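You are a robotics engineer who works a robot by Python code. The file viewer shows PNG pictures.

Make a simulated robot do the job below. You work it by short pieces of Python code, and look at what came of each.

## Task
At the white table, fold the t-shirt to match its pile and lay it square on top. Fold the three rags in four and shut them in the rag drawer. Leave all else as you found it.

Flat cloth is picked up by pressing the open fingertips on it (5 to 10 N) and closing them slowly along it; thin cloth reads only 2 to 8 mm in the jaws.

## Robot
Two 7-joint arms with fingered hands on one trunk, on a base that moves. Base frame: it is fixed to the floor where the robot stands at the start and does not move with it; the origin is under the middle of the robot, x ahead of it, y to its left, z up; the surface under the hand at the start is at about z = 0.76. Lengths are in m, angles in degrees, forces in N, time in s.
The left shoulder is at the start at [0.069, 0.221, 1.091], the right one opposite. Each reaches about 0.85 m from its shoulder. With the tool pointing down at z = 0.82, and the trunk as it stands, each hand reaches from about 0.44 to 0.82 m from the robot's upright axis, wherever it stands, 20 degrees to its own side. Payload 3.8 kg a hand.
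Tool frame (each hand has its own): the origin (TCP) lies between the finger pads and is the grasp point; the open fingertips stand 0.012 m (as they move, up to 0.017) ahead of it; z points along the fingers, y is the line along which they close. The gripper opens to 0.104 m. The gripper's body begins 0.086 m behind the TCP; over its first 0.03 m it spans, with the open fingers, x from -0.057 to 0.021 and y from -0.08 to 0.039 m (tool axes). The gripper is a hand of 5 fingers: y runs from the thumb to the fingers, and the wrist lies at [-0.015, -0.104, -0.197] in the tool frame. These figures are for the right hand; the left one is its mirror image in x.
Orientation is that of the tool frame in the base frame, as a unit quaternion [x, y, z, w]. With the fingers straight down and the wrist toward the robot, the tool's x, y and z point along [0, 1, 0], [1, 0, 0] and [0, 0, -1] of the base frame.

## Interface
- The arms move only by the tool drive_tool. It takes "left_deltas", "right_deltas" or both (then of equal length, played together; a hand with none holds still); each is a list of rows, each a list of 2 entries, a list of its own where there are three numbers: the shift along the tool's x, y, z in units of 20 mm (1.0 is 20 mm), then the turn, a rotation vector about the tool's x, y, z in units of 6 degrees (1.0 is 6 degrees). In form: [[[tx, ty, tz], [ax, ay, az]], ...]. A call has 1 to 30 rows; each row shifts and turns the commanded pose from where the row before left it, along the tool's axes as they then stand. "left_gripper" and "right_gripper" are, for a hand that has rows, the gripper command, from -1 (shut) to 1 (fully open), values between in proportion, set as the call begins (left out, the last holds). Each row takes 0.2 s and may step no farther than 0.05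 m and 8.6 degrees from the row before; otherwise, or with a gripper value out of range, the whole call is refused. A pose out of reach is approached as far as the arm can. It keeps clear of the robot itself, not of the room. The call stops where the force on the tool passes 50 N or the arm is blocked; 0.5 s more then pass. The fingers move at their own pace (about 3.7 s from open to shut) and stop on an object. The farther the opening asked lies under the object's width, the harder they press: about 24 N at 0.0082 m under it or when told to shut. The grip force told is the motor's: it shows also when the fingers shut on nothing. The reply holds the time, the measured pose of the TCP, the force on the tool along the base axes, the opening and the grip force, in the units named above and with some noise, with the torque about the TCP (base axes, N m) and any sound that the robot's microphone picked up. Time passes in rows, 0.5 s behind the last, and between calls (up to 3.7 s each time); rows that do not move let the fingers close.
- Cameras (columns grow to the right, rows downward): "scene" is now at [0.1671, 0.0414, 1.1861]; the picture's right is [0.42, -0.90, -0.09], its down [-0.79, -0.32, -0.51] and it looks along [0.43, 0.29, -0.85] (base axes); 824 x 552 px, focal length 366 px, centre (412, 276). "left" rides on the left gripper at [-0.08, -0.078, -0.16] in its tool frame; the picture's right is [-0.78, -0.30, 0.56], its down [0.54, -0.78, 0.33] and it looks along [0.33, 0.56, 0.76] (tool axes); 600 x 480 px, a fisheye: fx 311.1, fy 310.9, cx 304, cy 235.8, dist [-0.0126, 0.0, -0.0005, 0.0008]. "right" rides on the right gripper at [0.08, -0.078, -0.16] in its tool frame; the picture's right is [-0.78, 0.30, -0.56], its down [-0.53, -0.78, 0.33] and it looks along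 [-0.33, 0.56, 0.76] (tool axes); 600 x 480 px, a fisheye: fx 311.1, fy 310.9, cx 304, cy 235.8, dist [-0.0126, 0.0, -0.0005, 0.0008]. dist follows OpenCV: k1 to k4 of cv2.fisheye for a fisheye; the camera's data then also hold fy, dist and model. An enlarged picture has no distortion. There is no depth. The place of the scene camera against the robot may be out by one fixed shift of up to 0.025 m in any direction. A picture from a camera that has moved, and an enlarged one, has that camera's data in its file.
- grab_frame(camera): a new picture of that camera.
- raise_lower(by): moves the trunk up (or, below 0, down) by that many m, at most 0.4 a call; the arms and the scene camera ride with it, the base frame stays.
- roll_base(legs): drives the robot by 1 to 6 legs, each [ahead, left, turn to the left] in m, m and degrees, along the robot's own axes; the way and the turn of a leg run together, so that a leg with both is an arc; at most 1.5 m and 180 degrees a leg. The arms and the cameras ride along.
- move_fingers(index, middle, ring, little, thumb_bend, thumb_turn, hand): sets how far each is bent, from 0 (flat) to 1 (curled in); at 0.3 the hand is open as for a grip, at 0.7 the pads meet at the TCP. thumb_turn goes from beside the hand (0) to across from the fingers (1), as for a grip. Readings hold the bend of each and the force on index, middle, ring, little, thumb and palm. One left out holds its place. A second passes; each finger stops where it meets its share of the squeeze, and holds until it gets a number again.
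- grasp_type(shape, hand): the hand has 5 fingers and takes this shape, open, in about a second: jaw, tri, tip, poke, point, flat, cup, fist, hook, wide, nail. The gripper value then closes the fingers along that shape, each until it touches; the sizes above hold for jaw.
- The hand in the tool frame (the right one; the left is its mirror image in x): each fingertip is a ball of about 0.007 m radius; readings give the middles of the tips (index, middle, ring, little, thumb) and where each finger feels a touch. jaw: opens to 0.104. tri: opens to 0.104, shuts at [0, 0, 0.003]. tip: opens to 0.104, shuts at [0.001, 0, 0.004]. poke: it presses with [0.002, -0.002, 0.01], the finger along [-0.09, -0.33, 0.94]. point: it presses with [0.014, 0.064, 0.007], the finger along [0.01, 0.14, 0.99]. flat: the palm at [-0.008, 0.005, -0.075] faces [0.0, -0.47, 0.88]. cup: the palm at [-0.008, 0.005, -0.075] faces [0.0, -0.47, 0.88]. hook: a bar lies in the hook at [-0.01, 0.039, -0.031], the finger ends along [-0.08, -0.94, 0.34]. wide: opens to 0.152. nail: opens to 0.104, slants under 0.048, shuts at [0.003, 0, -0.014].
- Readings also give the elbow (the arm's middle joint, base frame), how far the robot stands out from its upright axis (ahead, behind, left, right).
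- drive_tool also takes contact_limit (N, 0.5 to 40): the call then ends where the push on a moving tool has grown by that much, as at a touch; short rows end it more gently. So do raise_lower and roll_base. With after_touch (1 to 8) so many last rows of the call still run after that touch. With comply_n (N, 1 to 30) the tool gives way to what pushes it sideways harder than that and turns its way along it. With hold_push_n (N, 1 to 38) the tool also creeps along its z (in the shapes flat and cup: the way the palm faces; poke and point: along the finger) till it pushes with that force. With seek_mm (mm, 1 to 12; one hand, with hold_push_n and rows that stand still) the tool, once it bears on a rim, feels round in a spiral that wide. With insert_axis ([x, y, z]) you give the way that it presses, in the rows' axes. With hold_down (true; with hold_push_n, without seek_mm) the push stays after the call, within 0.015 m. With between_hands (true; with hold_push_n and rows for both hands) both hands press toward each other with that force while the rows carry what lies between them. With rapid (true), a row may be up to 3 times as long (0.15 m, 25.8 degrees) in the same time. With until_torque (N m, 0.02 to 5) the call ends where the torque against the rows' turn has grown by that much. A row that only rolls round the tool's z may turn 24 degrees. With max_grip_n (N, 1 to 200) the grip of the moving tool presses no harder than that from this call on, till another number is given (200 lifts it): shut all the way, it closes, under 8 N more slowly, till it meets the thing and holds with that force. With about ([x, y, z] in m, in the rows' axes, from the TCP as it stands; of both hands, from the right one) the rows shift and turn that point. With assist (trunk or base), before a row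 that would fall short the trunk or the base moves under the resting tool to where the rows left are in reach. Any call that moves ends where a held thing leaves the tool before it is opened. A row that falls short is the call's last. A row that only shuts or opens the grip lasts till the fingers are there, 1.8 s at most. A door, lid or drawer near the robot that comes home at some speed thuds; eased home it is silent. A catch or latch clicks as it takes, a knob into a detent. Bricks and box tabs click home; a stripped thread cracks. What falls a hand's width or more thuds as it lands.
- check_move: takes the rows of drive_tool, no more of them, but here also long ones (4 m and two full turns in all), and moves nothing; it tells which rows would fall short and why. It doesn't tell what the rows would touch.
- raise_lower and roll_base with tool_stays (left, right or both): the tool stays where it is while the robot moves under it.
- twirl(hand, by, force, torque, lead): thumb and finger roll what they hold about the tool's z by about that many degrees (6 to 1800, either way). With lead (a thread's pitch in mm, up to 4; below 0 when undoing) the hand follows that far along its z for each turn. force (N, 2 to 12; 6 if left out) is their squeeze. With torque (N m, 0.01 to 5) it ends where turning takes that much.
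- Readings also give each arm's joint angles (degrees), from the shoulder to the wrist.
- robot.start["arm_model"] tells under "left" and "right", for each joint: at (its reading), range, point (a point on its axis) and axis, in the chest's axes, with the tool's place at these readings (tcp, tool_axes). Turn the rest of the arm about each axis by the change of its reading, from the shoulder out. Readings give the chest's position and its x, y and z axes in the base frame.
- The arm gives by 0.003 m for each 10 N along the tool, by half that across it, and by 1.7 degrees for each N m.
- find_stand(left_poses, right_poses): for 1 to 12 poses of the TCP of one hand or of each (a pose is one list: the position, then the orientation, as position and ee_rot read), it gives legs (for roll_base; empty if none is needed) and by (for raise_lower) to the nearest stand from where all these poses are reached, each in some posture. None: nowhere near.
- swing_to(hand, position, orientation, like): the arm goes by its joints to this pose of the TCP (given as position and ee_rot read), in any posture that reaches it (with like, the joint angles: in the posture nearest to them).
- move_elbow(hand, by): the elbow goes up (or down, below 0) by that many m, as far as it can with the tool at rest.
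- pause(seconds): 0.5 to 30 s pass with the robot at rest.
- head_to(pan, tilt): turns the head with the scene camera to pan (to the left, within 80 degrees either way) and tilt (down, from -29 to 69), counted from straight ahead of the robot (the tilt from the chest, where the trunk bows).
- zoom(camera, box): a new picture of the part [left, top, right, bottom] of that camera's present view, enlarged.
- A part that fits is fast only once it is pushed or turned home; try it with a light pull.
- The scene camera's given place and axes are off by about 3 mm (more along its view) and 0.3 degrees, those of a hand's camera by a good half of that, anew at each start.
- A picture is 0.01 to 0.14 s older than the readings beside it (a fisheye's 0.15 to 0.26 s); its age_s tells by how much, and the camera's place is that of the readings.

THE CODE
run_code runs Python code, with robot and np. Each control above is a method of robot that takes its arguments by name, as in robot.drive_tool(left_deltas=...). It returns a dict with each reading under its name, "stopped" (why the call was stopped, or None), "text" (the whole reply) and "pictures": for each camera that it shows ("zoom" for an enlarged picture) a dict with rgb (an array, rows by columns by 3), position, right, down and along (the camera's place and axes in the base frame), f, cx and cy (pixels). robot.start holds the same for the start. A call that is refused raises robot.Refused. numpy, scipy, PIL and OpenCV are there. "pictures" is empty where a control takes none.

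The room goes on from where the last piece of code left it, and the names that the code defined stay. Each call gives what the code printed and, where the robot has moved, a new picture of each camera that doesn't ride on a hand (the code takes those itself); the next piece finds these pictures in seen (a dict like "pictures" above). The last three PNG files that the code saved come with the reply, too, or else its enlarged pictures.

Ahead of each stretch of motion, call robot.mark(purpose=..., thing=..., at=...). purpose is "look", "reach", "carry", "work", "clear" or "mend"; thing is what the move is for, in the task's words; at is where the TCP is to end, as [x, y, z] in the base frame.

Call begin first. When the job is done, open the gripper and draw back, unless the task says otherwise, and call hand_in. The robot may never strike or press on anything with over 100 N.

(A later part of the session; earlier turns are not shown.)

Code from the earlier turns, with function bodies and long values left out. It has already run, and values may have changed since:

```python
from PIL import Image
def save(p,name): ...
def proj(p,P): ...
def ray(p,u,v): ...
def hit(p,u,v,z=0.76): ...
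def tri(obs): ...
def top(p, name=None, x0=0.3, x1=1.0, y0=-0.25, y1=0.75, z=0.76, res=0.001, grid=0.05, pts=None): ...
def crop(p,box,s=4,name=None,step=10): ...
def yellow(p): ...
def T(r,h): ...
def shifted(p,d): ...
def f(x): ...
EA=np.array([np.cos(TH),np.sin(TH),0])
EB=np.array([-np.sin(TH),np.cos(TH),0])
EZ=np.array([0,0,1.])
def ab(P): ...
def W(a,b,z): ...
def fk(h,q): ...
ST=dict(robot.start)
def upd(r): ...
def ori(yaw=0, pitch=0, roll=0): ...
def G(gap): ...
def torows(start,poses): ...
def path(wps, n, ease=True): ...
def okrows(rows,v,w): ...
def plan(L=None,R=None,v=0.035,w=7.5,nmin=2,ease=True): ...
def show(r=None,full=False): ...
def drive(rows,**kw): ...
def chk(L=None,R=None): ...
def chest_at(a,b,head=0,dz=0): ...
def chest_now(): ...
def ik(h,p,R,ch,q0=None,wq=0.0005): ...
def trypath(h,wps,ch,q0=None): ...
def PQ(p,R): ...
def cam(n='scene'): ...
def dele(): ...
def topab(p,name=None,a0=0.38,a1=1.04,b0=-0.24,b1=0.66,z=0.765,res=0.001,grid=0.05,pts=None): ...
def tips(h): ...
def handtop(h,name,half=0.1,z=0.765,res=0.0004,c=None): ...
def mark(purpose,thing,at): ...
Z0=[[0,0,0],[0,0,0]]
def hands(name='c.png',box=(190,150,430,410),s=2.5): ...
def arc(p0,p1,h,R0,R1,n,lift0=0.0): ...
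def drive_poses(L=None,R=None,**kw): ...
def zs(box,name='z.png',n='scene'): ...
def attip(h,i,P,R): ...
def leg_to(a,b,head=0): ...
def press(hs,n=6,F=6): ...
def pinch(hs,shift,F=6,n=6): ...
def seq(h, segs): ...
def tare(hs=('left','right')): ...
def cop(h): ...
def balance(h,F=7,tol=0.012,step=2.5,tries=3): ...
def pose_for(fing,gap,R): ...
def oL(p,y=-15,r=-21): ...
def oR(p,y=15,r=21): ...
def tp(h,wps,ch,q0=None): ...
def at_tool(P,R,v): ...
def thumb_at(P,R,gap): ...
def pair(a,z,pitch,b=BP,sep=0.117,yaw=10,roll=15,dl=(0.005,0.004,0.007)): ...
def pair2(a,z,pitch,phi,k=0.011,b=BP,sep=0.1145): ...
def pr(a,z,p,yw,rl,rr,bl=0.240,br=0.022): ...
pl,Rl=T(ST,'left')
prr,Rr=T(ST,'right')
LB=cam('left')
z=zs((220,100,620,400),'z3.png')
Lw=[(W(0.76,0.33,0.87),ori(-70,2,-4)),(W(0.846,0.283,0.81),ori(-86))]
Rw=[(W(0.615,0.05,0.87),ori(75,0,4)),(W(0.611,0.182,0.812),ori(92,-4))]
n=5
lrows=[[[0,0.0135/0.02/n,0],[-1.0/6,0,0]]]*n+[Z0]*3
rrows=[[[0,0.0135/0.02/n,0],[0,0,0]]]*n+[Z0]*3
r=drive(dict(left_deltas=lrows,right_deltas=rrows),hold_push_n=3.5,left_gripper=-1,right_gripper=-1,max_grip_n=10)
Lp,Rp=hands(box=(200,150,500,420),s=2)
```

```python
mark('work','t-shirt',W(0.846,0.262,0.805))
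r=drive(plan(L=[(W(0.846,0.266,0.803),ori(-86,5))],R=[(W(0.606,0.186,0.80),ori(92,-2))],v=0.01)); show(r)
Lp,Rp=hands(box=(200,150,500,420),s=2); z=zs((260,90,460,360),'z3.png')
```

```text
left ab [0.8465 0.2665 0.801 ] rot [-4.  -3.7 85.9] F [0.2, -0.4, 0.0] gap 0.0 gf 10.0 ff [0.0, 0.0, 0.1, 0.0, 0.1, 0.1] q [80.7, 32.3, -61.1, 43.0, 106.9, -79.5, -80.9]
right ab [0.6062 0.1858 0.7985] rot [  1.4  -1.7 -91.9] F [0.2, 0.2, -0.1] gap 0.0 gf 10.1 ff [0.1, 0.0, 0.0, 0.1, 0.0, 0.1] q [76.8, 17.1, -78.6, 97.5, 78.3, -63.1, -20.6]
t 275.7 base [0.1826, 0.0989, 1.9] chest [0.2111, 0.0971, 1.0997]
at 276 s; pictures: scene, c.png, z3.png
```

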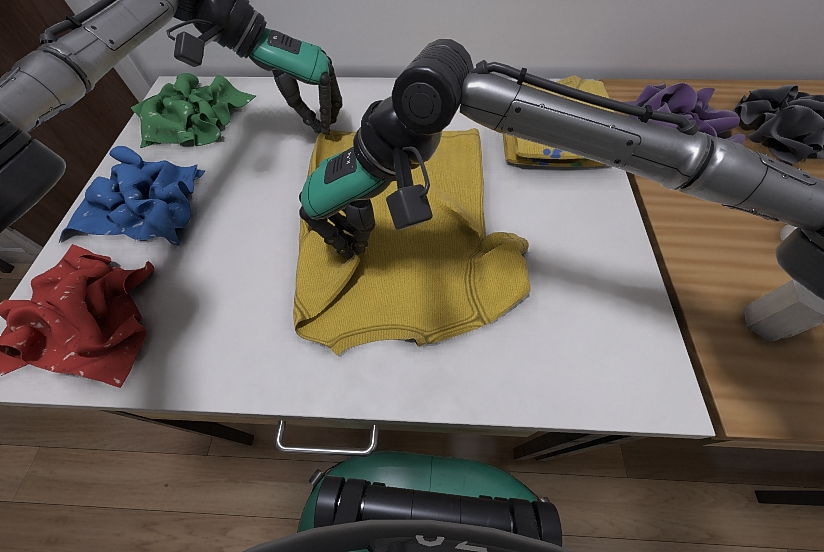

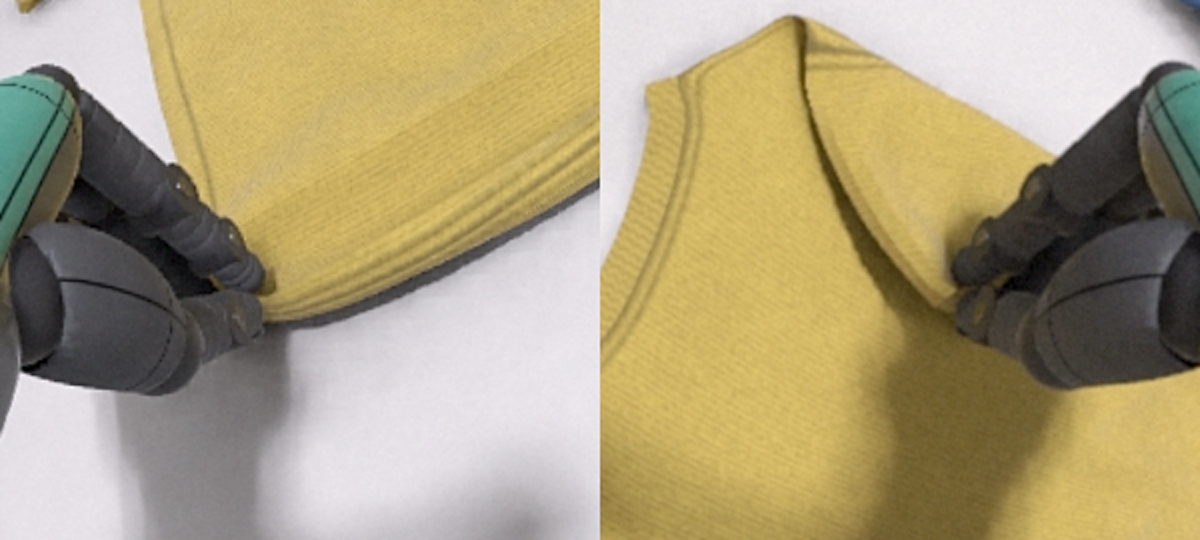

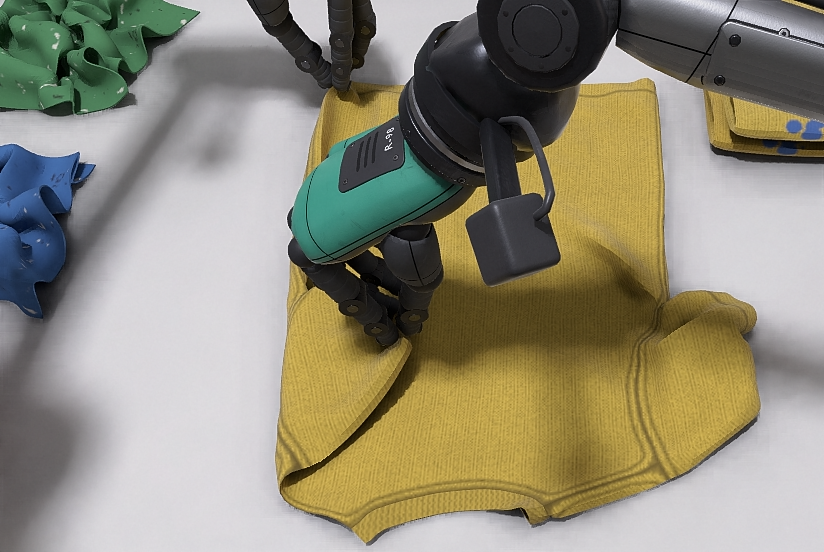

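```python
Lw=[(W(0.847,0.245,0.818),ori(-87,0)),(W(0.848,0.213,0.812),ori(-88,-10)),(W(0.849,0.192,0.794),ori(-88,-18))]
Rw=[(W(0.596,0.155,0.81),ori(90,2)),(W(0.585,0.12,0.803),ori(86,8)),(W(0.579,0.097,0.787),ori(82,12))]
c=chk(Lw,Rw)
mark('work','t-shirt',Lw[-1][0])
r=drive(plan(L=Lw,R=Rw,v=0.013)); show(r)
Lp,Rp=hands(box=(150,100,600,480),s=1.3); z=zs((260,90,560,380),'z3.png')
topab(z,'a.png',0.44,0.94,-0.08,0.34,z=0.77,res=0.0006,grid=0.02)
```

```text
every row is in reach
left fingertips at the last pose, as now bent (base frame): [[0.823, 0.263, 0.789], [0.84, 0.266, 0.788], [0.857, 0.269, 0.793], [0.871, 0.265, 0.804], [0.828, 0.274, 0.792]]
right fingertips at the last pose, as now bent (base frame): [[0.562, 0.151, 0.784], [0.581, 0.15, 0.784], [0.596, 0.146, 0.787], [0.612, 0.144, 0.799], [0.568, 0.139, 0.782]]
left ab [0.8486 0.1913 0.7936] rot [14.5 13.6 87.2] F [0.6, -0.8, 0.1] gap 0.0 gf 10.3 ff [0.1, 0.0, 0.0, 0.0, 0.0, 0.0] q [88.3, 17.3, -73.1, 40.4, 89.3, -80.2, -65.1]
right ab [0.5797 0.0968 0.7872] rot [ -9.8   8.6 -82. ] F [0.3, 0.4, 0.0] gap 0.0 gf 10.7 ff [0.0, 0.0, 0.1, 0.0, 0.1, 0.0] q [63.8, 44.1, -73.4, 118.6, 77.9, -46.2, -22.0]
t 278.1 base [0.1826, 0.0989, 1.9] chest [0.2112, 0.0968, 1.0997]
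at 278 s; pictures: scene, c.png, z3.png, a.png
```

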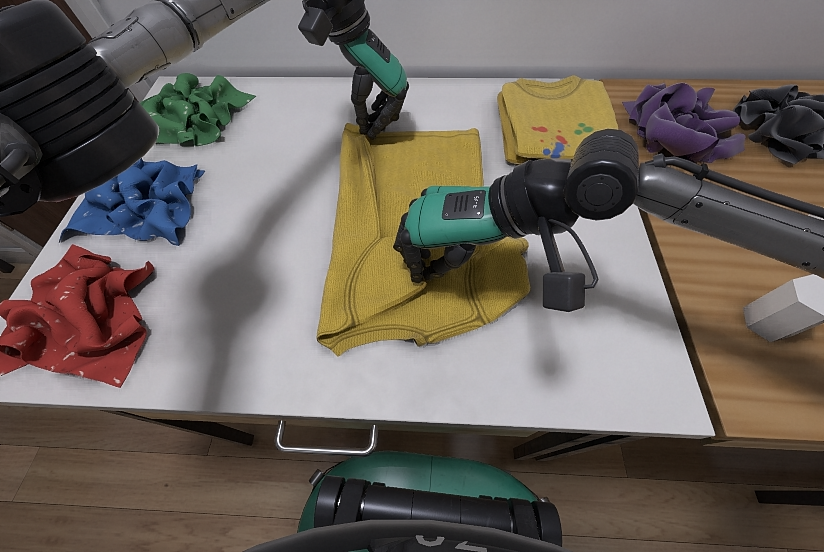

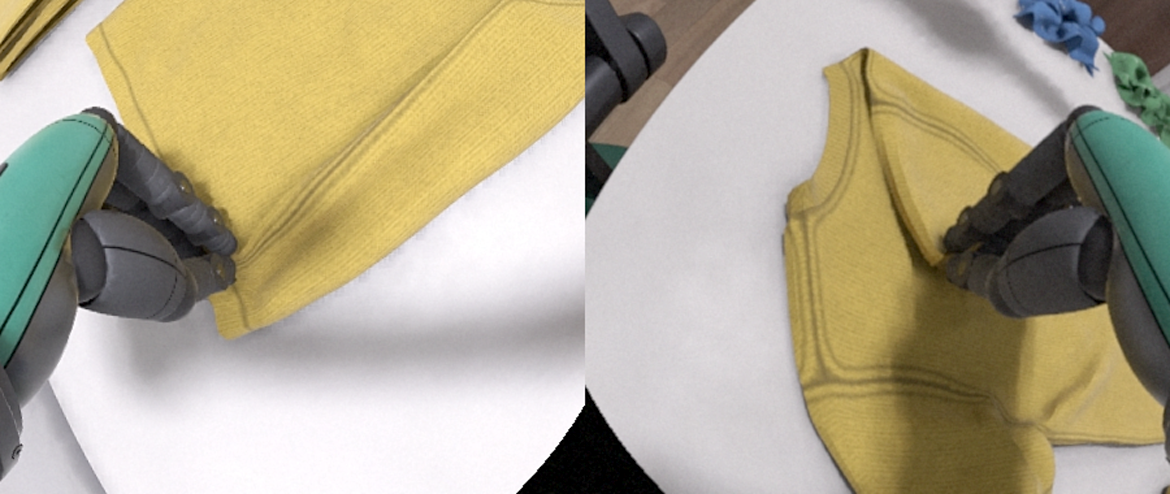

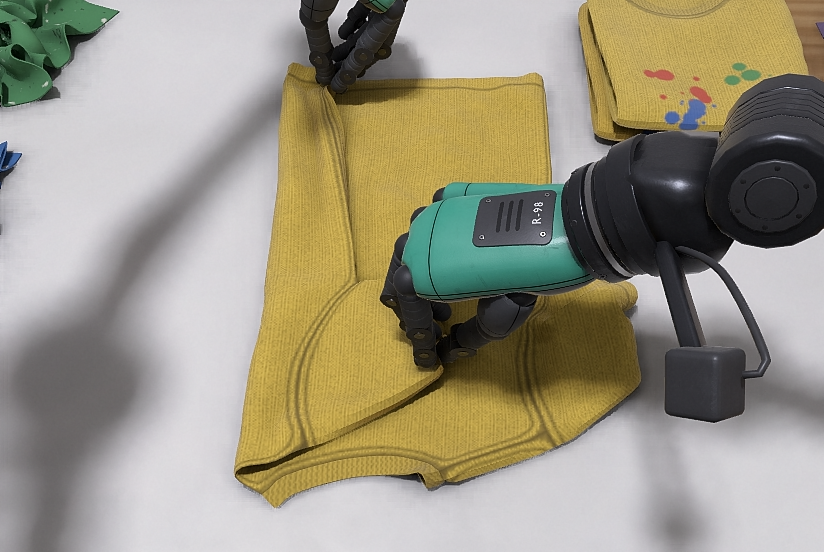

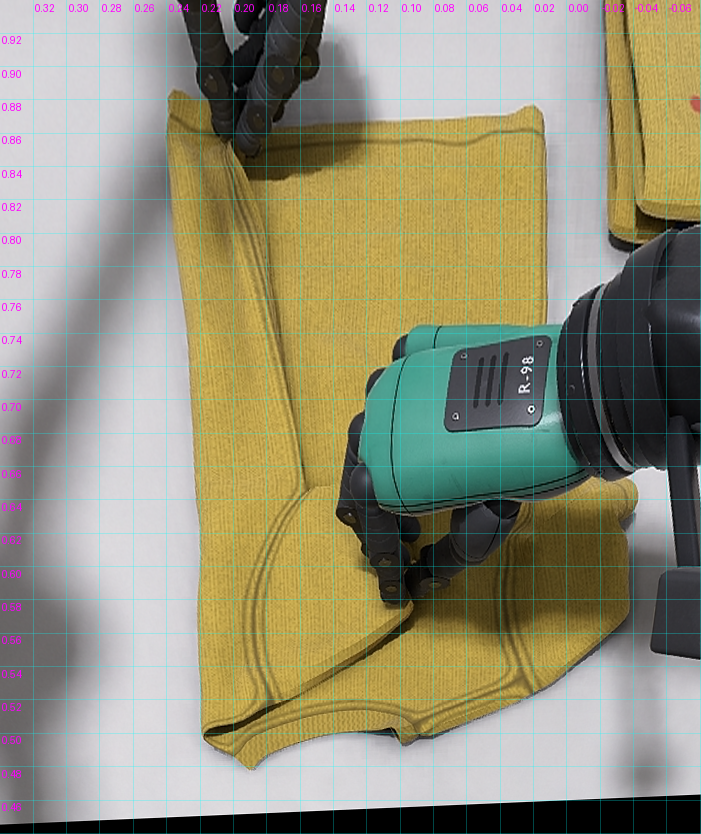

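```python
mark('work','t-shirt',W(0.579,0.109,0.785))
r=drive(plan(L=[(W(0.849,0.191,0.792),ori(-88,-14))],R=[(W(0.579,0.110,0.785),ori(82,10))],nmin=3))
mark('clear','t-shirt',W(0.84,0.14,0.83))
r=drive(plan(L=[(W(0.849,0.173,0.794),ori(-88,0))],R=[(W(0.579,0.092,0.787),ori(82,0))],nmin=7,ease=False),left_gripper=G(0.036),right_gripper=G(0.036))
Lw=[(W(0.848,0.158,0.793),ori(-86,5)),(W(0.846,0.140,0.793),ori(-82,6)),(W(0.84,0.135,0.83),ori(-75,5))]
Rw=[(W(0.579,0.078,0.787),ori(82,-4)),(W(0.579,0.062,0.788),ori(82,-5)),(W(0.58,0.05,0.83),ori(82,-4))]
c=chk(Lw,Rw)
r=drive(plan(L=Lw,R=Rw,v=0.012)); show(r)
Lp,Rp=hands(box=(150,100,600,480),s=1.3); z=zs((260,90,560,380),'z3.png')
topab(z,'a.png',0.44,0.94,-0.08,0.34,z=0.77,res=0.0006,grid=0.02)
```

```text
every row is in reach
left fingertips at the last pose, as now bent (base frame): [[0.828, 0.182, 0.828], [0.844, 0.188, 0.829], [0.86, 0.194, 0.832], [0.875, 0.198, 0.844], [0.817, 0.232, 0.825]]
right fingertips at the last pose, as now bent (base frame): [[0.568, 0.125, 0.824], [0.585, 0.125, 0.824], [0.601, 0.124, 0.828], [0.618, 0.127, 0.84], [0.572, 0.074, 0.829]]
left ab [0.8399 0.1346 0.8302] rot [-4.  -3.1 74.9] F [0.6, -0.3, -0.1] gap 0.0367 gf 0.1 ff [0.0, 0.0, 0.0, 0.0, 0.1, 0.0] q [80.4, 29.5, -64.0, 63.0, 97.1, -64.7, -49.3]
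right ab [0.5795 0.0498 0.8296] rot [  3.5  -2.7 -81.9] F [0.0, -0.1, -0.2] gap 0.0355 gf 0.1 ff [0.0, 0.1, 0.0, 0.0, 0.0, 0.0] q [74.1, 43.8, -71.6, 121.3, 79.7, -66.5, -13.1]
t 283.7 base [0.1826, 0.0989, 1.9] chest [0.2112, 0.097, 1.0999]
at 284 s; pictures: scene, c.png, z3.png, a.png
```

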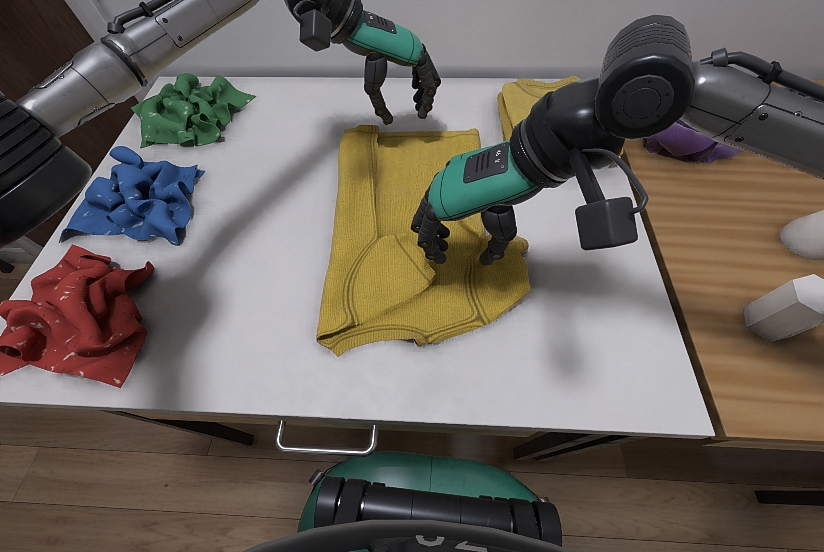

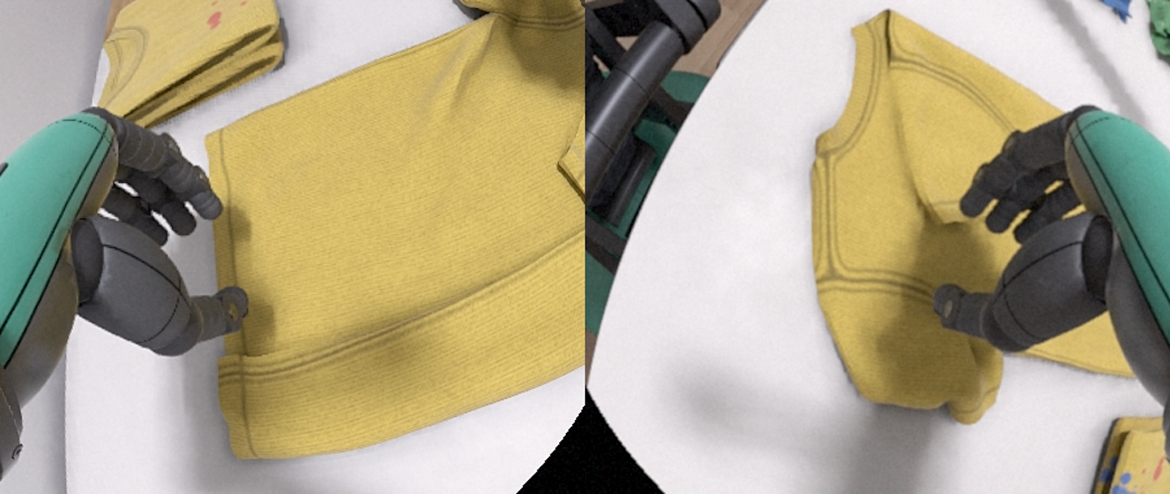

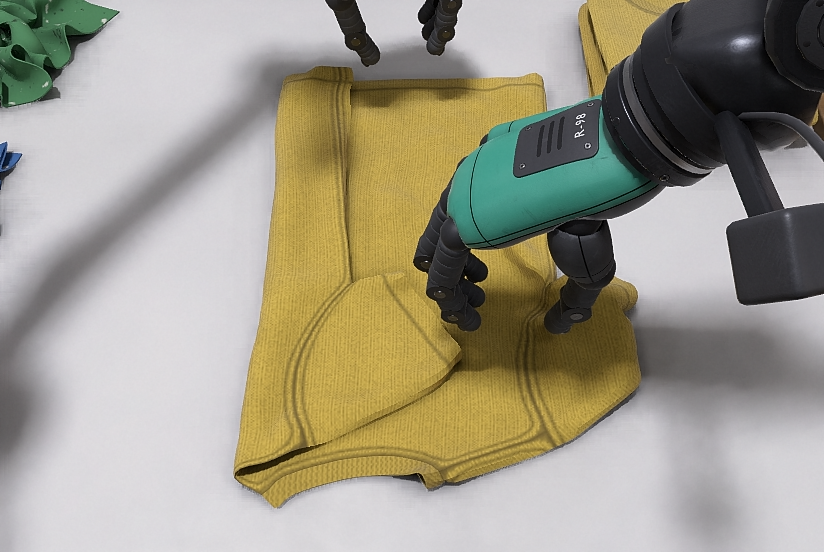

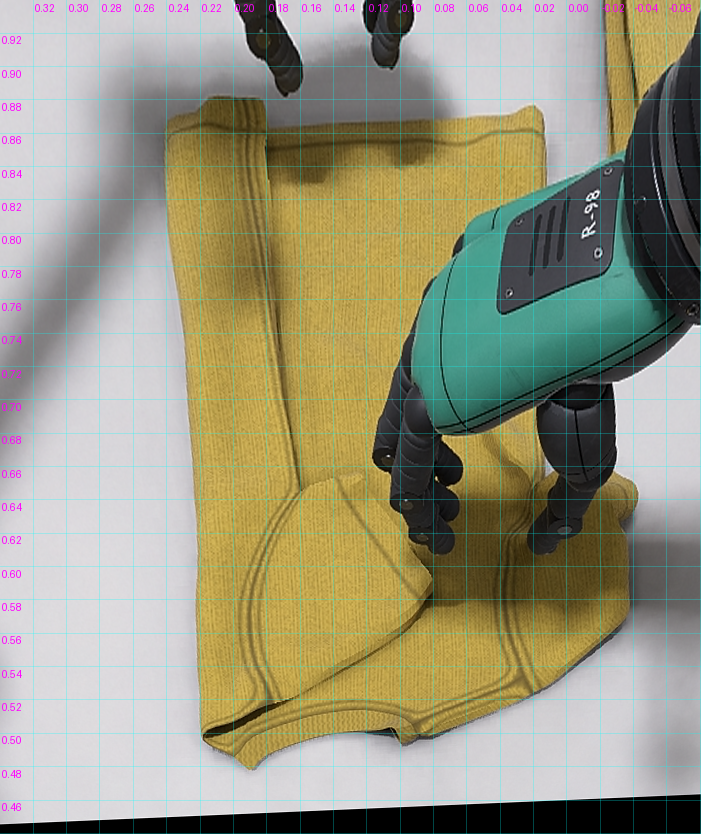

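```python
Lw=[(W(0.855,0.028,0.812),ori(-80,-3))]
Rw=[(W(0.592,-0.022,0.815),ori(88,8))]
c=chk(Lw+[(W(0.855,0.028,0.78),ori(-80,-3)),(W(0.852,0.125,0.79),ori(-85,15))],Rw+[(W(0.592,-0.022,0.775),ori(88,8)),(W(0.588,0.12,0.795),ori(88,-10))])
mark('reach','t-shirt',Lw[-1][0])
r=drive(plan(L=Lw,R=Rw,v=0.022),left_gripper=G(0.03),right_gripper=G(0.034)); show(r)
Lp=handtop('left','a.png',z=0.770,half=0.10); Rp=handtop('right','b.png',z=0.77,half=0.10)
Image.fromarray(np.hstack([np.array(Image.open('a.png')),np.array(Image.open('b.png'))])).save('d.png')
Lp,Rp=hands(box=(150,100,600,480),s=1.3)
```

```text
every row is in reach
left fingertips at the last pose, as now bent (base frame): [[0.837, 0.173, 0.792], [0.853, 0.176, 0.793], [0.87, 0.18, 0.796], [0.885, 0.184, 0.808], [0.834, 0.223, 0.78]]
right fingertips at the last pose, as now bent (base frame): [[0.568, 0.195, 0.787], [0.585, 0.196, 0.787], [0.601, 0.197, 0.791], [0.616, 0.203, 0.803], [0.577, 0.145, 0.797]]
left ab [0.855  0.0281 0.8127] rot [ 2.2  1.5 79.9] F [0.2, -0.1, 0.4] gap 0.0283 gf 0.1 ff [0.0, 0.1, 0.0, 0.0, 0.1, 0.0] q [88.6, 2.1, -69.2, 30.8, 94.2, -67.7, -56.3]
right ab [ 0.5927 -0.0212  0.8158] rot [ -6.3   6.1 -88.2] F [0.1, 0.5, 0.0] gap 0.0346 gf 0.1 ff [0.0, 0.0, 0.0, 0.0, 0.0, 0.0] q [64.9, 59.6, -65.2, 118.2, 101.2, -56.9, -46.1]
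t 285.6 base [0.1826, 0.0989, 1.9] chest [0.2111, 0.0974, 1.0997]
at 286 s; pictures: scene, b.png, d.png, c.png
```

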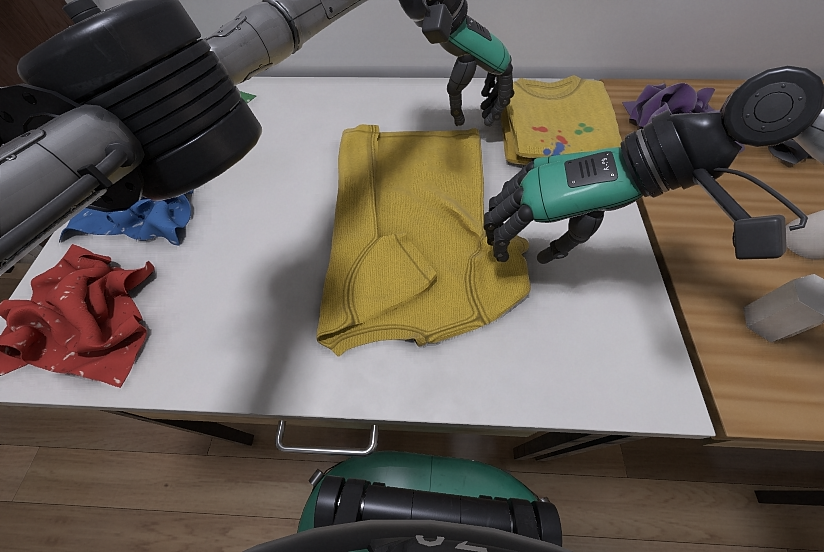

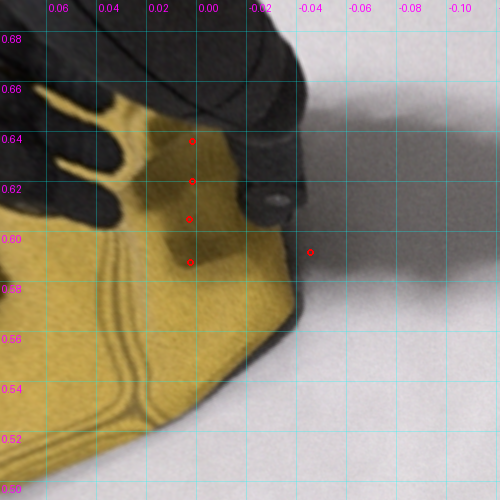

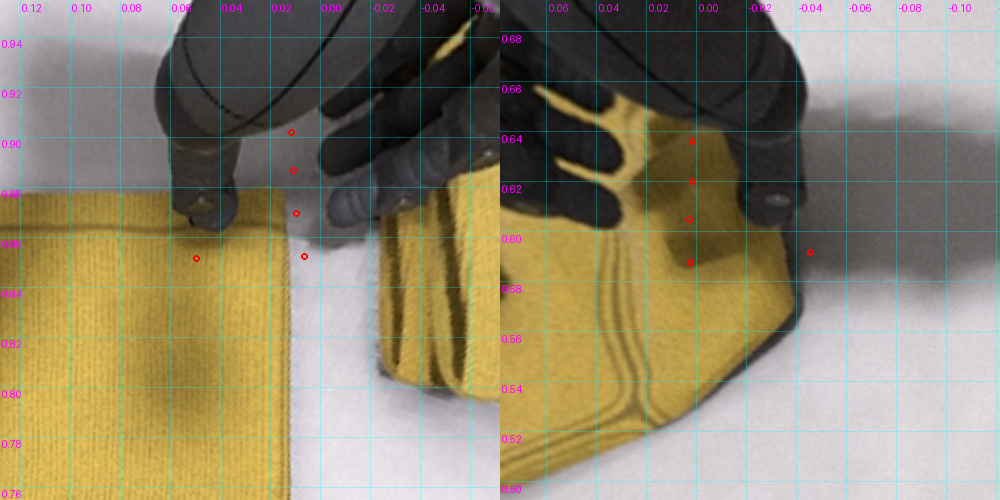

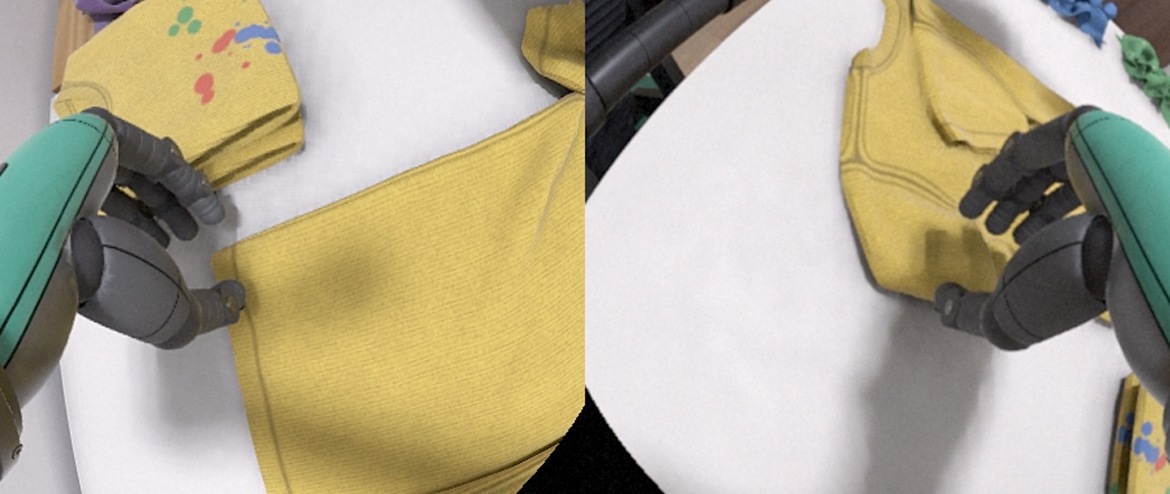

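```python
mark('reach','t-shirt',W(0.854,0.026,0.779))
r=drive(plan(L=[(W(0.854,0.026,0.787),ori(-81,-3))],R=[(W(0.586,-0.024,0.781),ori(88,9))],v=0.012))
tare()
r=press(('left','right'),n=7,F=3.5); show(r); print(cop('left'),cop('right'))
mark('work','t-shirt',W(0.854,0.04,0.779))
n=5
lrows=[[[0,-0.0135/0.02/n,0],[0.7/6,0,0]]]*n+[Z0]*3
rrows=[[[0,0.015/0.02/n,0],[-1.2/6,0,0]]]*n+[Z0]*3
r=drive(dict(left_deltas=lrows,right_deltas=rrows),hold_push_n=3.5,left_gripper=-1,right_gripper=-1,max_grip_n=10); show(r)
r=drive(plan(L=[(W(0.854,0.048,0.803),ori(-82,-3))],R=[(W(0.586,0.003,0.81),ori(88,8))],v=0.012)); show(r)
Lp,Rp=hands(box=(200,150,500,420),s=2); z=zs((360,90,620,360),'z3.png')
```

```text
left ab [0.8532 0.0259 0.7791] rot [ 2.8  2.2 81.1] F [0.0, -0.3, 3.0] gap 0.0283 gf 0.1 ff [2.5, 0.4, 0.1, 0.1, 0.0, 0.1] q [87.3, -3.5, -68.2, 20.2, 94.0, -66.5, -63.5]
right ab [ 0.586  -0.0236  0.7748] rot [ -7.    7.  -87.6] F [0.3, 0.0, 3.3] gap 0.0348 gf 0.1 ff [0.0, 0.1, 0.1, 0.0, 3.3, 0.1] q [59.7, 59.9, -66.7, 116.6, 99.6, -52.4, -50.4]
t 288.6 base [0.1826, 0.0989, 1.9] chest [0.2102, 0.097, 1.0998]
[0.0032 0.0437 2.6856] [-0.0178 -0.0171  3.1224]
left ab [0.8509 0.0394 0.7799] rot [ 5.2  4.7 80.9] F [1.0, -0.3, 4.2] gap 0.0 gf 9.7 ff [0.1, 1.7, 0.0, 0.0, 0.1, 0.1] q [87.1, -0.5, -70.0, 25.9, 91.7, -67.7, -59.4]
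right ab [ 0.5863 -0.0079  0.7753] rot [-11.8  11.3 -87.2] F [0.3, -0.1, 4.4] gap 0.0 gf 9.8 ff [0.0, 0.0, 0.1, 0.0, 1.7, 0.0] q [56.3, 59.1, -64.9, 115.3, 104.7, -48.9, -56.1]
t 290.7 base [0.1826, 0.0989, 1.9] chest [0.2101, 0.097, 1.0998]
left ab [0.8545 0.0488 0.8014] rot [ 2.9  2.4 81.9] F [0.3, -0.6, -0.3] gap 0.0 gf 10.2 ff [0.0, 0.0, 0.1, 0.1, 0.1, 0.0] q [87.2, 3.9, -67.7, 31.5, 92.9, -69.3, -59.3]
right ab [0.5867 0.0031 0.8076] rot [ -6.7   6.2 -88.3] F [-0.1, 0.6, -0.3] gap 0.0 gf 10.0 ff [0.0, 0.0, 0.1, 0.0, 0.0, 0.0] q [63.7, 56.4, -65.9, 119.0, 96.5, -55.5, -42.2]
t 292.1 base [0.1826, 0.0989, 1.9] chest [0.2112, 0.0973, 1.0996]
at 292 s; pictures: scene, c.png, z3.png
```

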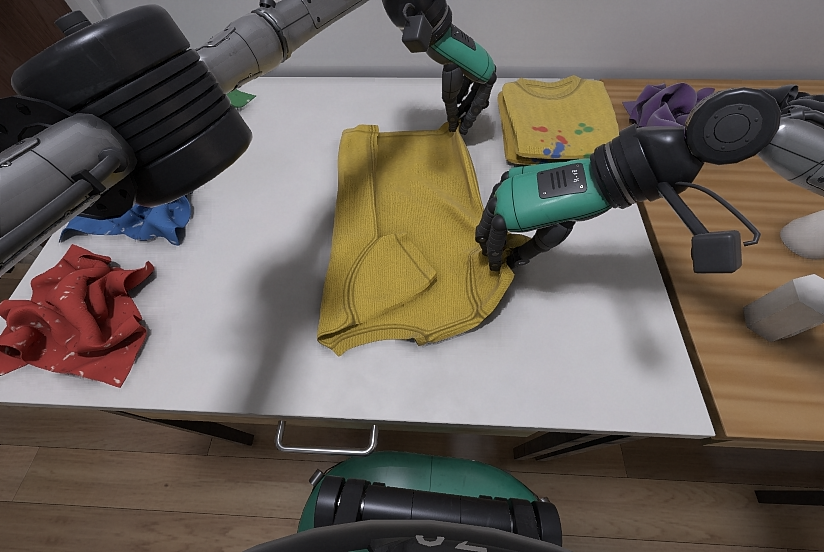

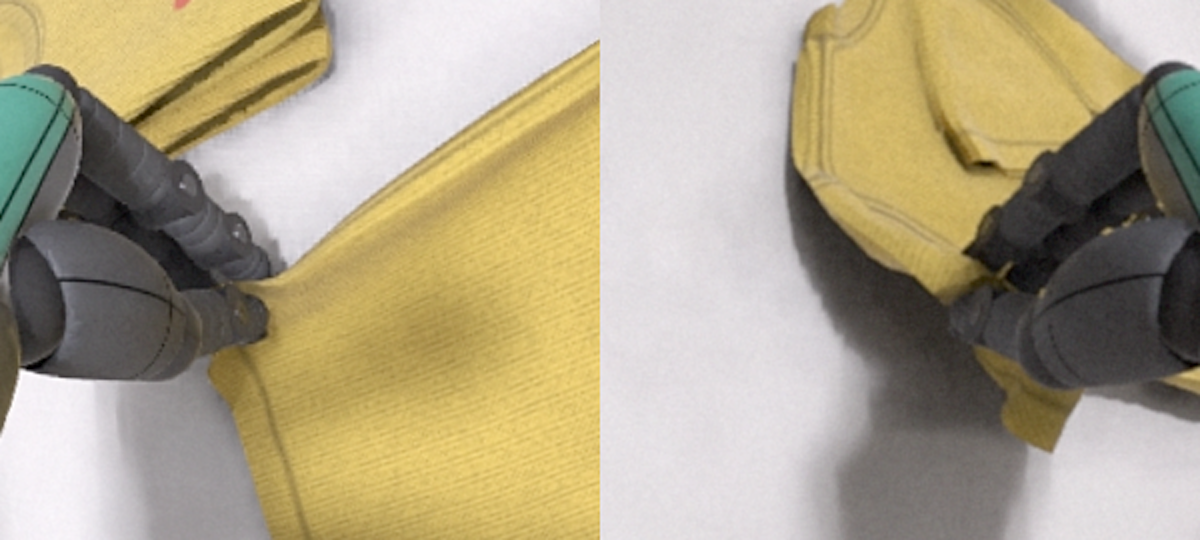

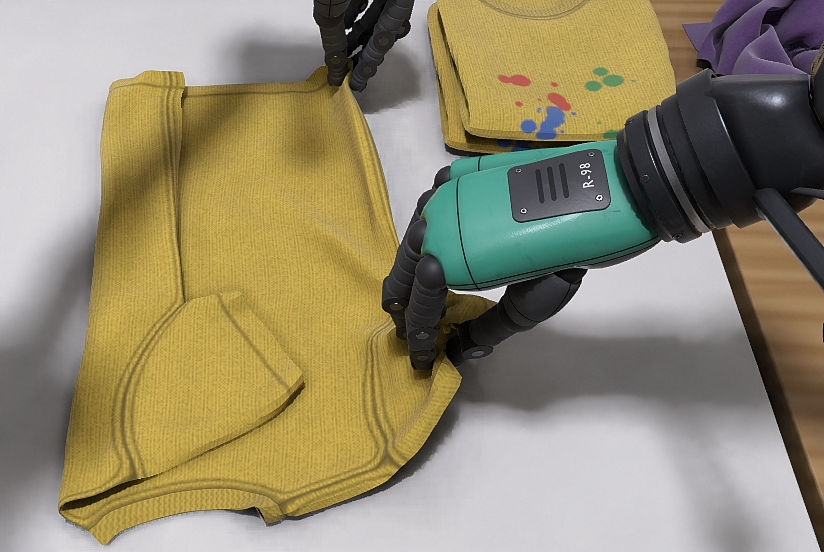

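```python
Lw=[(W(0.853,0.072,0.817),ori(-83,3)),(W(0.852,0.102,0.81),ori(-85,10)),(W(0.851,0.120,0.793),ori(-86,16))]
Rw=[(W(0.585,0.04,0.832),ori(88,0)),(W(0.583,0.085,0.822),ori(88,-7)),(W(0.582,0.112,0.798),ori(88,-12))]
c=chk(Lw,Rw)
mark('work','t-shirt',Rw[-1][0])
r=drive(plan(L=Lw,R=Rw,v=0.013)); show(r)
Lp,Rp=hands(box=(150,100,600,480),s=1.3); z=zs((260,90,560,380),'z3.png')
I=[topab(p,None,0.44,0.94,-0.02,0.28,z=zz,res=0.0008,grid=0.02) for p,zz in ((z,0.77),(Lp,0.776),(Rp,0.769))]
Image.fromarray(np.hstack([np.array(i) for i in I])).save('a.png')
```

```text
every row is in reach
left fingertips at the last pose, as now bent (base frame): [[0.83, 0.187, 0.789], [0.85, 0.189, 0.788], [0.866, 0.198, 0.792], [0.88, 0.202, 0.804], [0.836, 0.2, 0.785]]
right fingertips at the last pose, as now bent (base frame): [[0.564, 0.167, 0.792], [0.581, 0.166, 0.791], [0.597, 0.164, 0.798], [0.613, 0.169, 0.809], [0.57, 0.152, 0.796]]
left ab [0.851  0.1198 0.7924] rot [-12.9 -12.   85.5] F [0.2, -0.5, 0.3] gap 0.0 gf 10.2 ff [0.0, 0.0, 0.1, 0.0, 0.1, 0.0] q [76.1, 18.7, -53.5, 40.9, 105.2, -71.4, -78.1]
right ab [0.5816 0.1121 0.7977] rot [  9.8  -9.  -87.2] F [-0.1, 0.1, -0.3] gap 0.0 gf 10.3 ff [0.0, 0.0, 0.1, 0.1, 0.0, 0.0] q [78.0, 26.3, -79.2, 109.5, 74.7, -72.1, -11.2]
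t 295.5 base [0.1826, 0.0989, 1.9] chest [0.2114, 0.0975, 1.0991]
at 295 s; pictures: scene, c.png, z3.png, a.png
```

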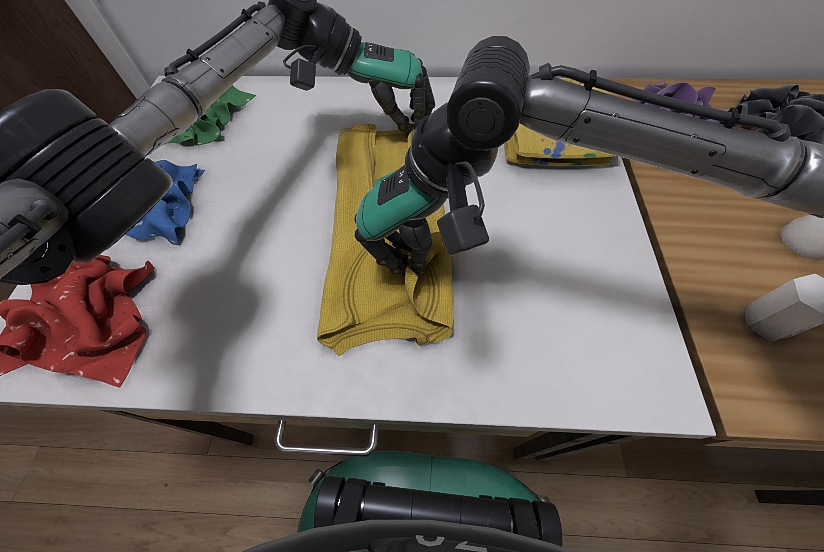

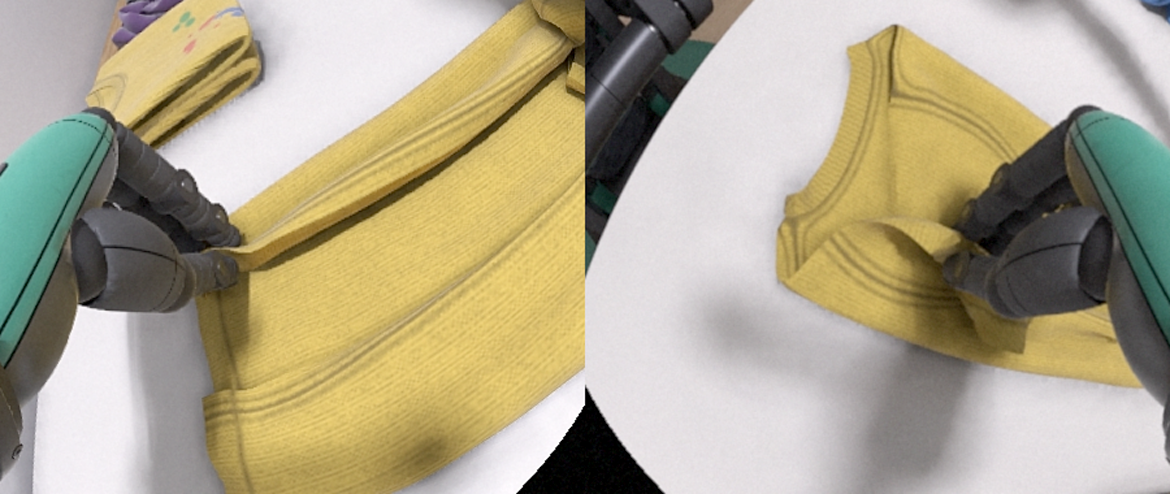

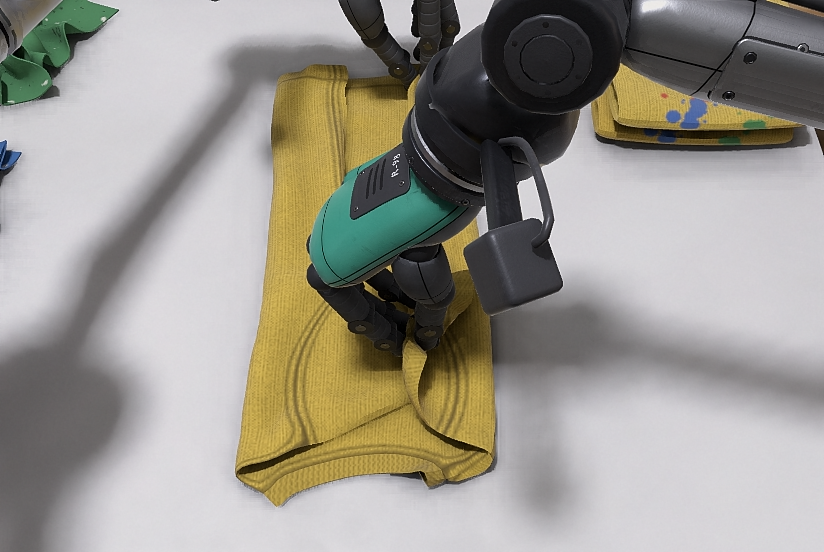

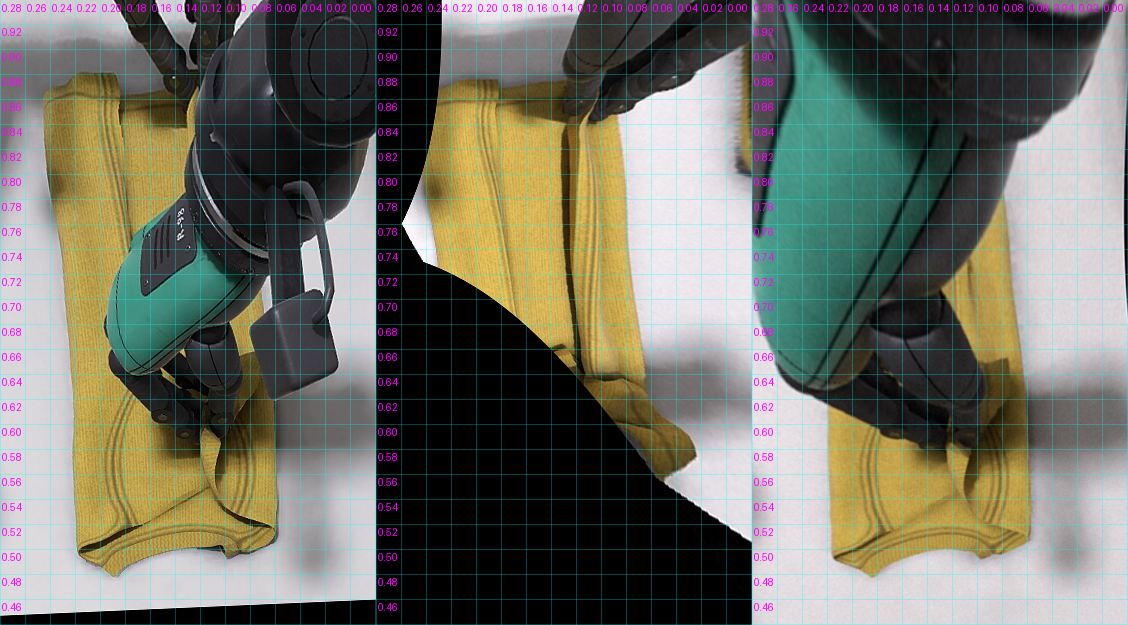

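```python
import inspect
show(full=True)
p=cam('scene'); save(p,'s.png')
topab(p,'t.png',0.40,1.04,-0.24,0.40,0.77,0.0007)
hands('c.png',(100,80,520,460),1.8)
print(np.round([ab(t) for t in tips('left')],3)); print(np.round([ab(t) for t in tips('right')],3))
```

```text
left ab [0.851  0.1198 0.7924] rot [-12.9 -12.   85.5] F [0.2, -0.5, 0.3] gap 0.0 gf 10.2 ff [0.0, 0.0, 0.1, 0.0, 0.1, 0.0] q [76.1, 18.7, -53.5, 40.9, 105.2, -71.4, -78.1]
   tips [[-0.0089, 0.0042, 0.0048], [0.0109, 0.0044, 0.0056], [0.0288, 0.0001, 0.0004], [0.0427, 0.0014, -0.0119], [0.0, -0.0093, 0.0055]] bend [0.69, 0.7, 0.72, 0.72, 0.7, 1.0]
right ab [0.5816 0.1121 0.7977] rot [  9.8  -9.  -87.2] F [-0.1, 0.1, -0.3] gap 0.0 gf 10.3 ff [0.0, 0.0, 0.1, 0.1, 0.0, 0.0] q [78.0, 26.3, -79.2, 109.5, 74.7, -72.1, -11.2]
   tips [[0.0055, 0.0048, 0.0052], [-0.0109, 0.0038, 0.0063], [-0.0273, -0.0003, 0.0008], [-0.043, 0.0013, -0.0122], [0.001, -0.0107, 0.0042]] bend [0.7, 0.7, 0.72, 0.72, 0.7, 1.0]
t 295.5 base [0.1826, 0.0989, 1.9] chest [0.2114, 0.0975, 1.0991]
[[0.842 0.114 0.789]
 [0.862 0.115 0.788]
 [0.88  0.122 0.792]
 [0.893 0.125 0.804]
 [0.85  0.127 0.785]]
[[0.576 0.116 0.792]
 [0.593 0.114 0.791]
 [0.609 0.11  0.797]
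 [0.625 0.114 0.809]
 [0.58  0.101 0.796]]
at 295 s; pictures: s.png, t.png, c.png
```

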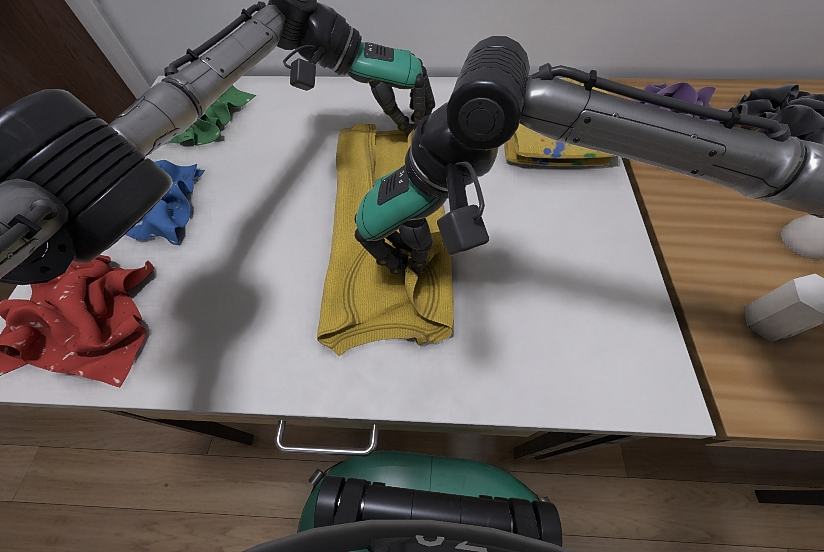

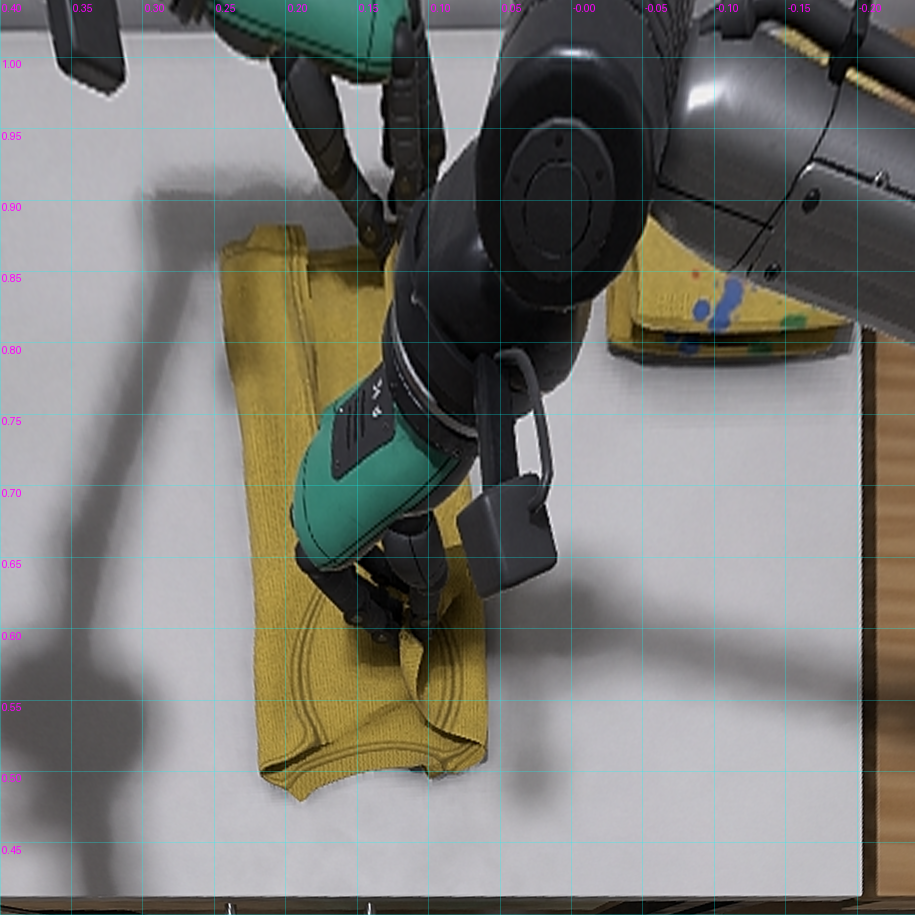

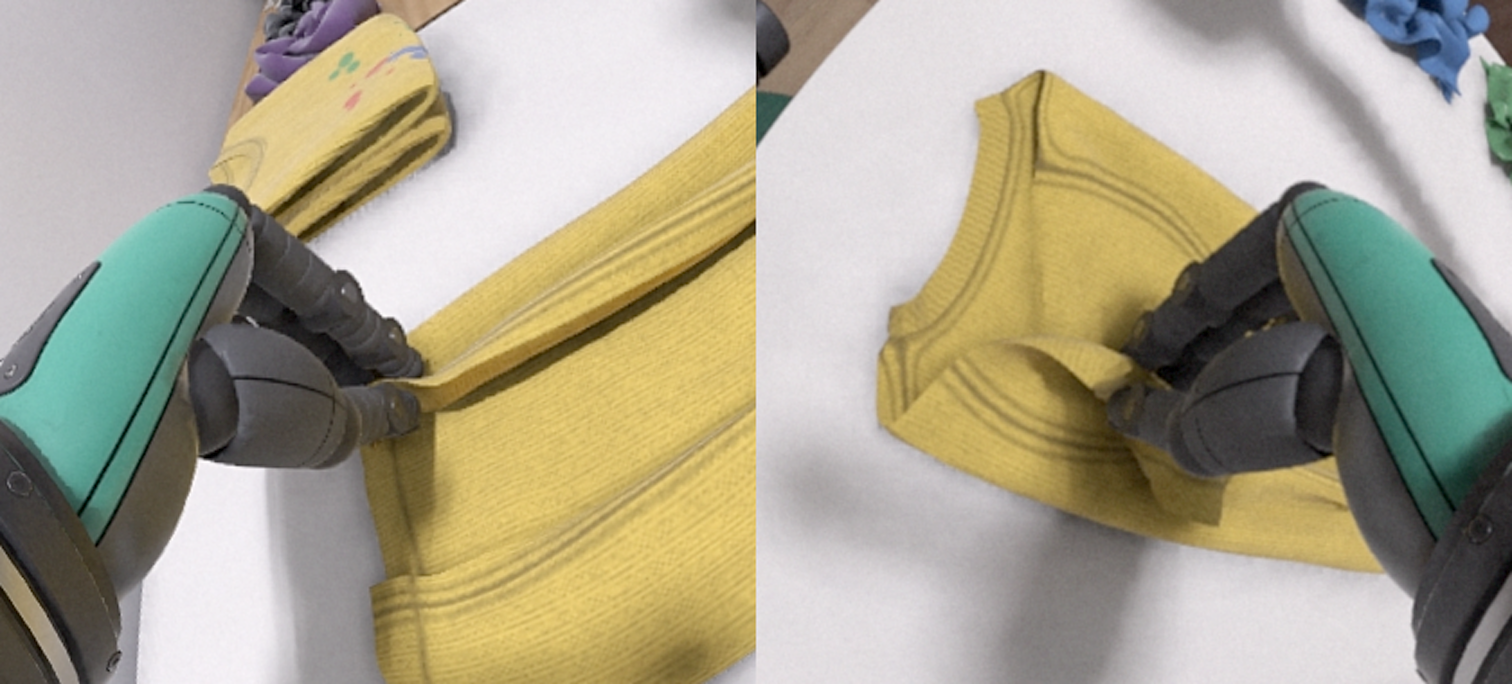

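```python
zs((180,160,420,360),'z1.png','right')
zs((310,190,490,370),'z2.png','scene')
handtop('right','h.png',0.13,0.772,0.0003)
```

```text
at 295 s; pictures: z1.png, z2.png, h.png
```

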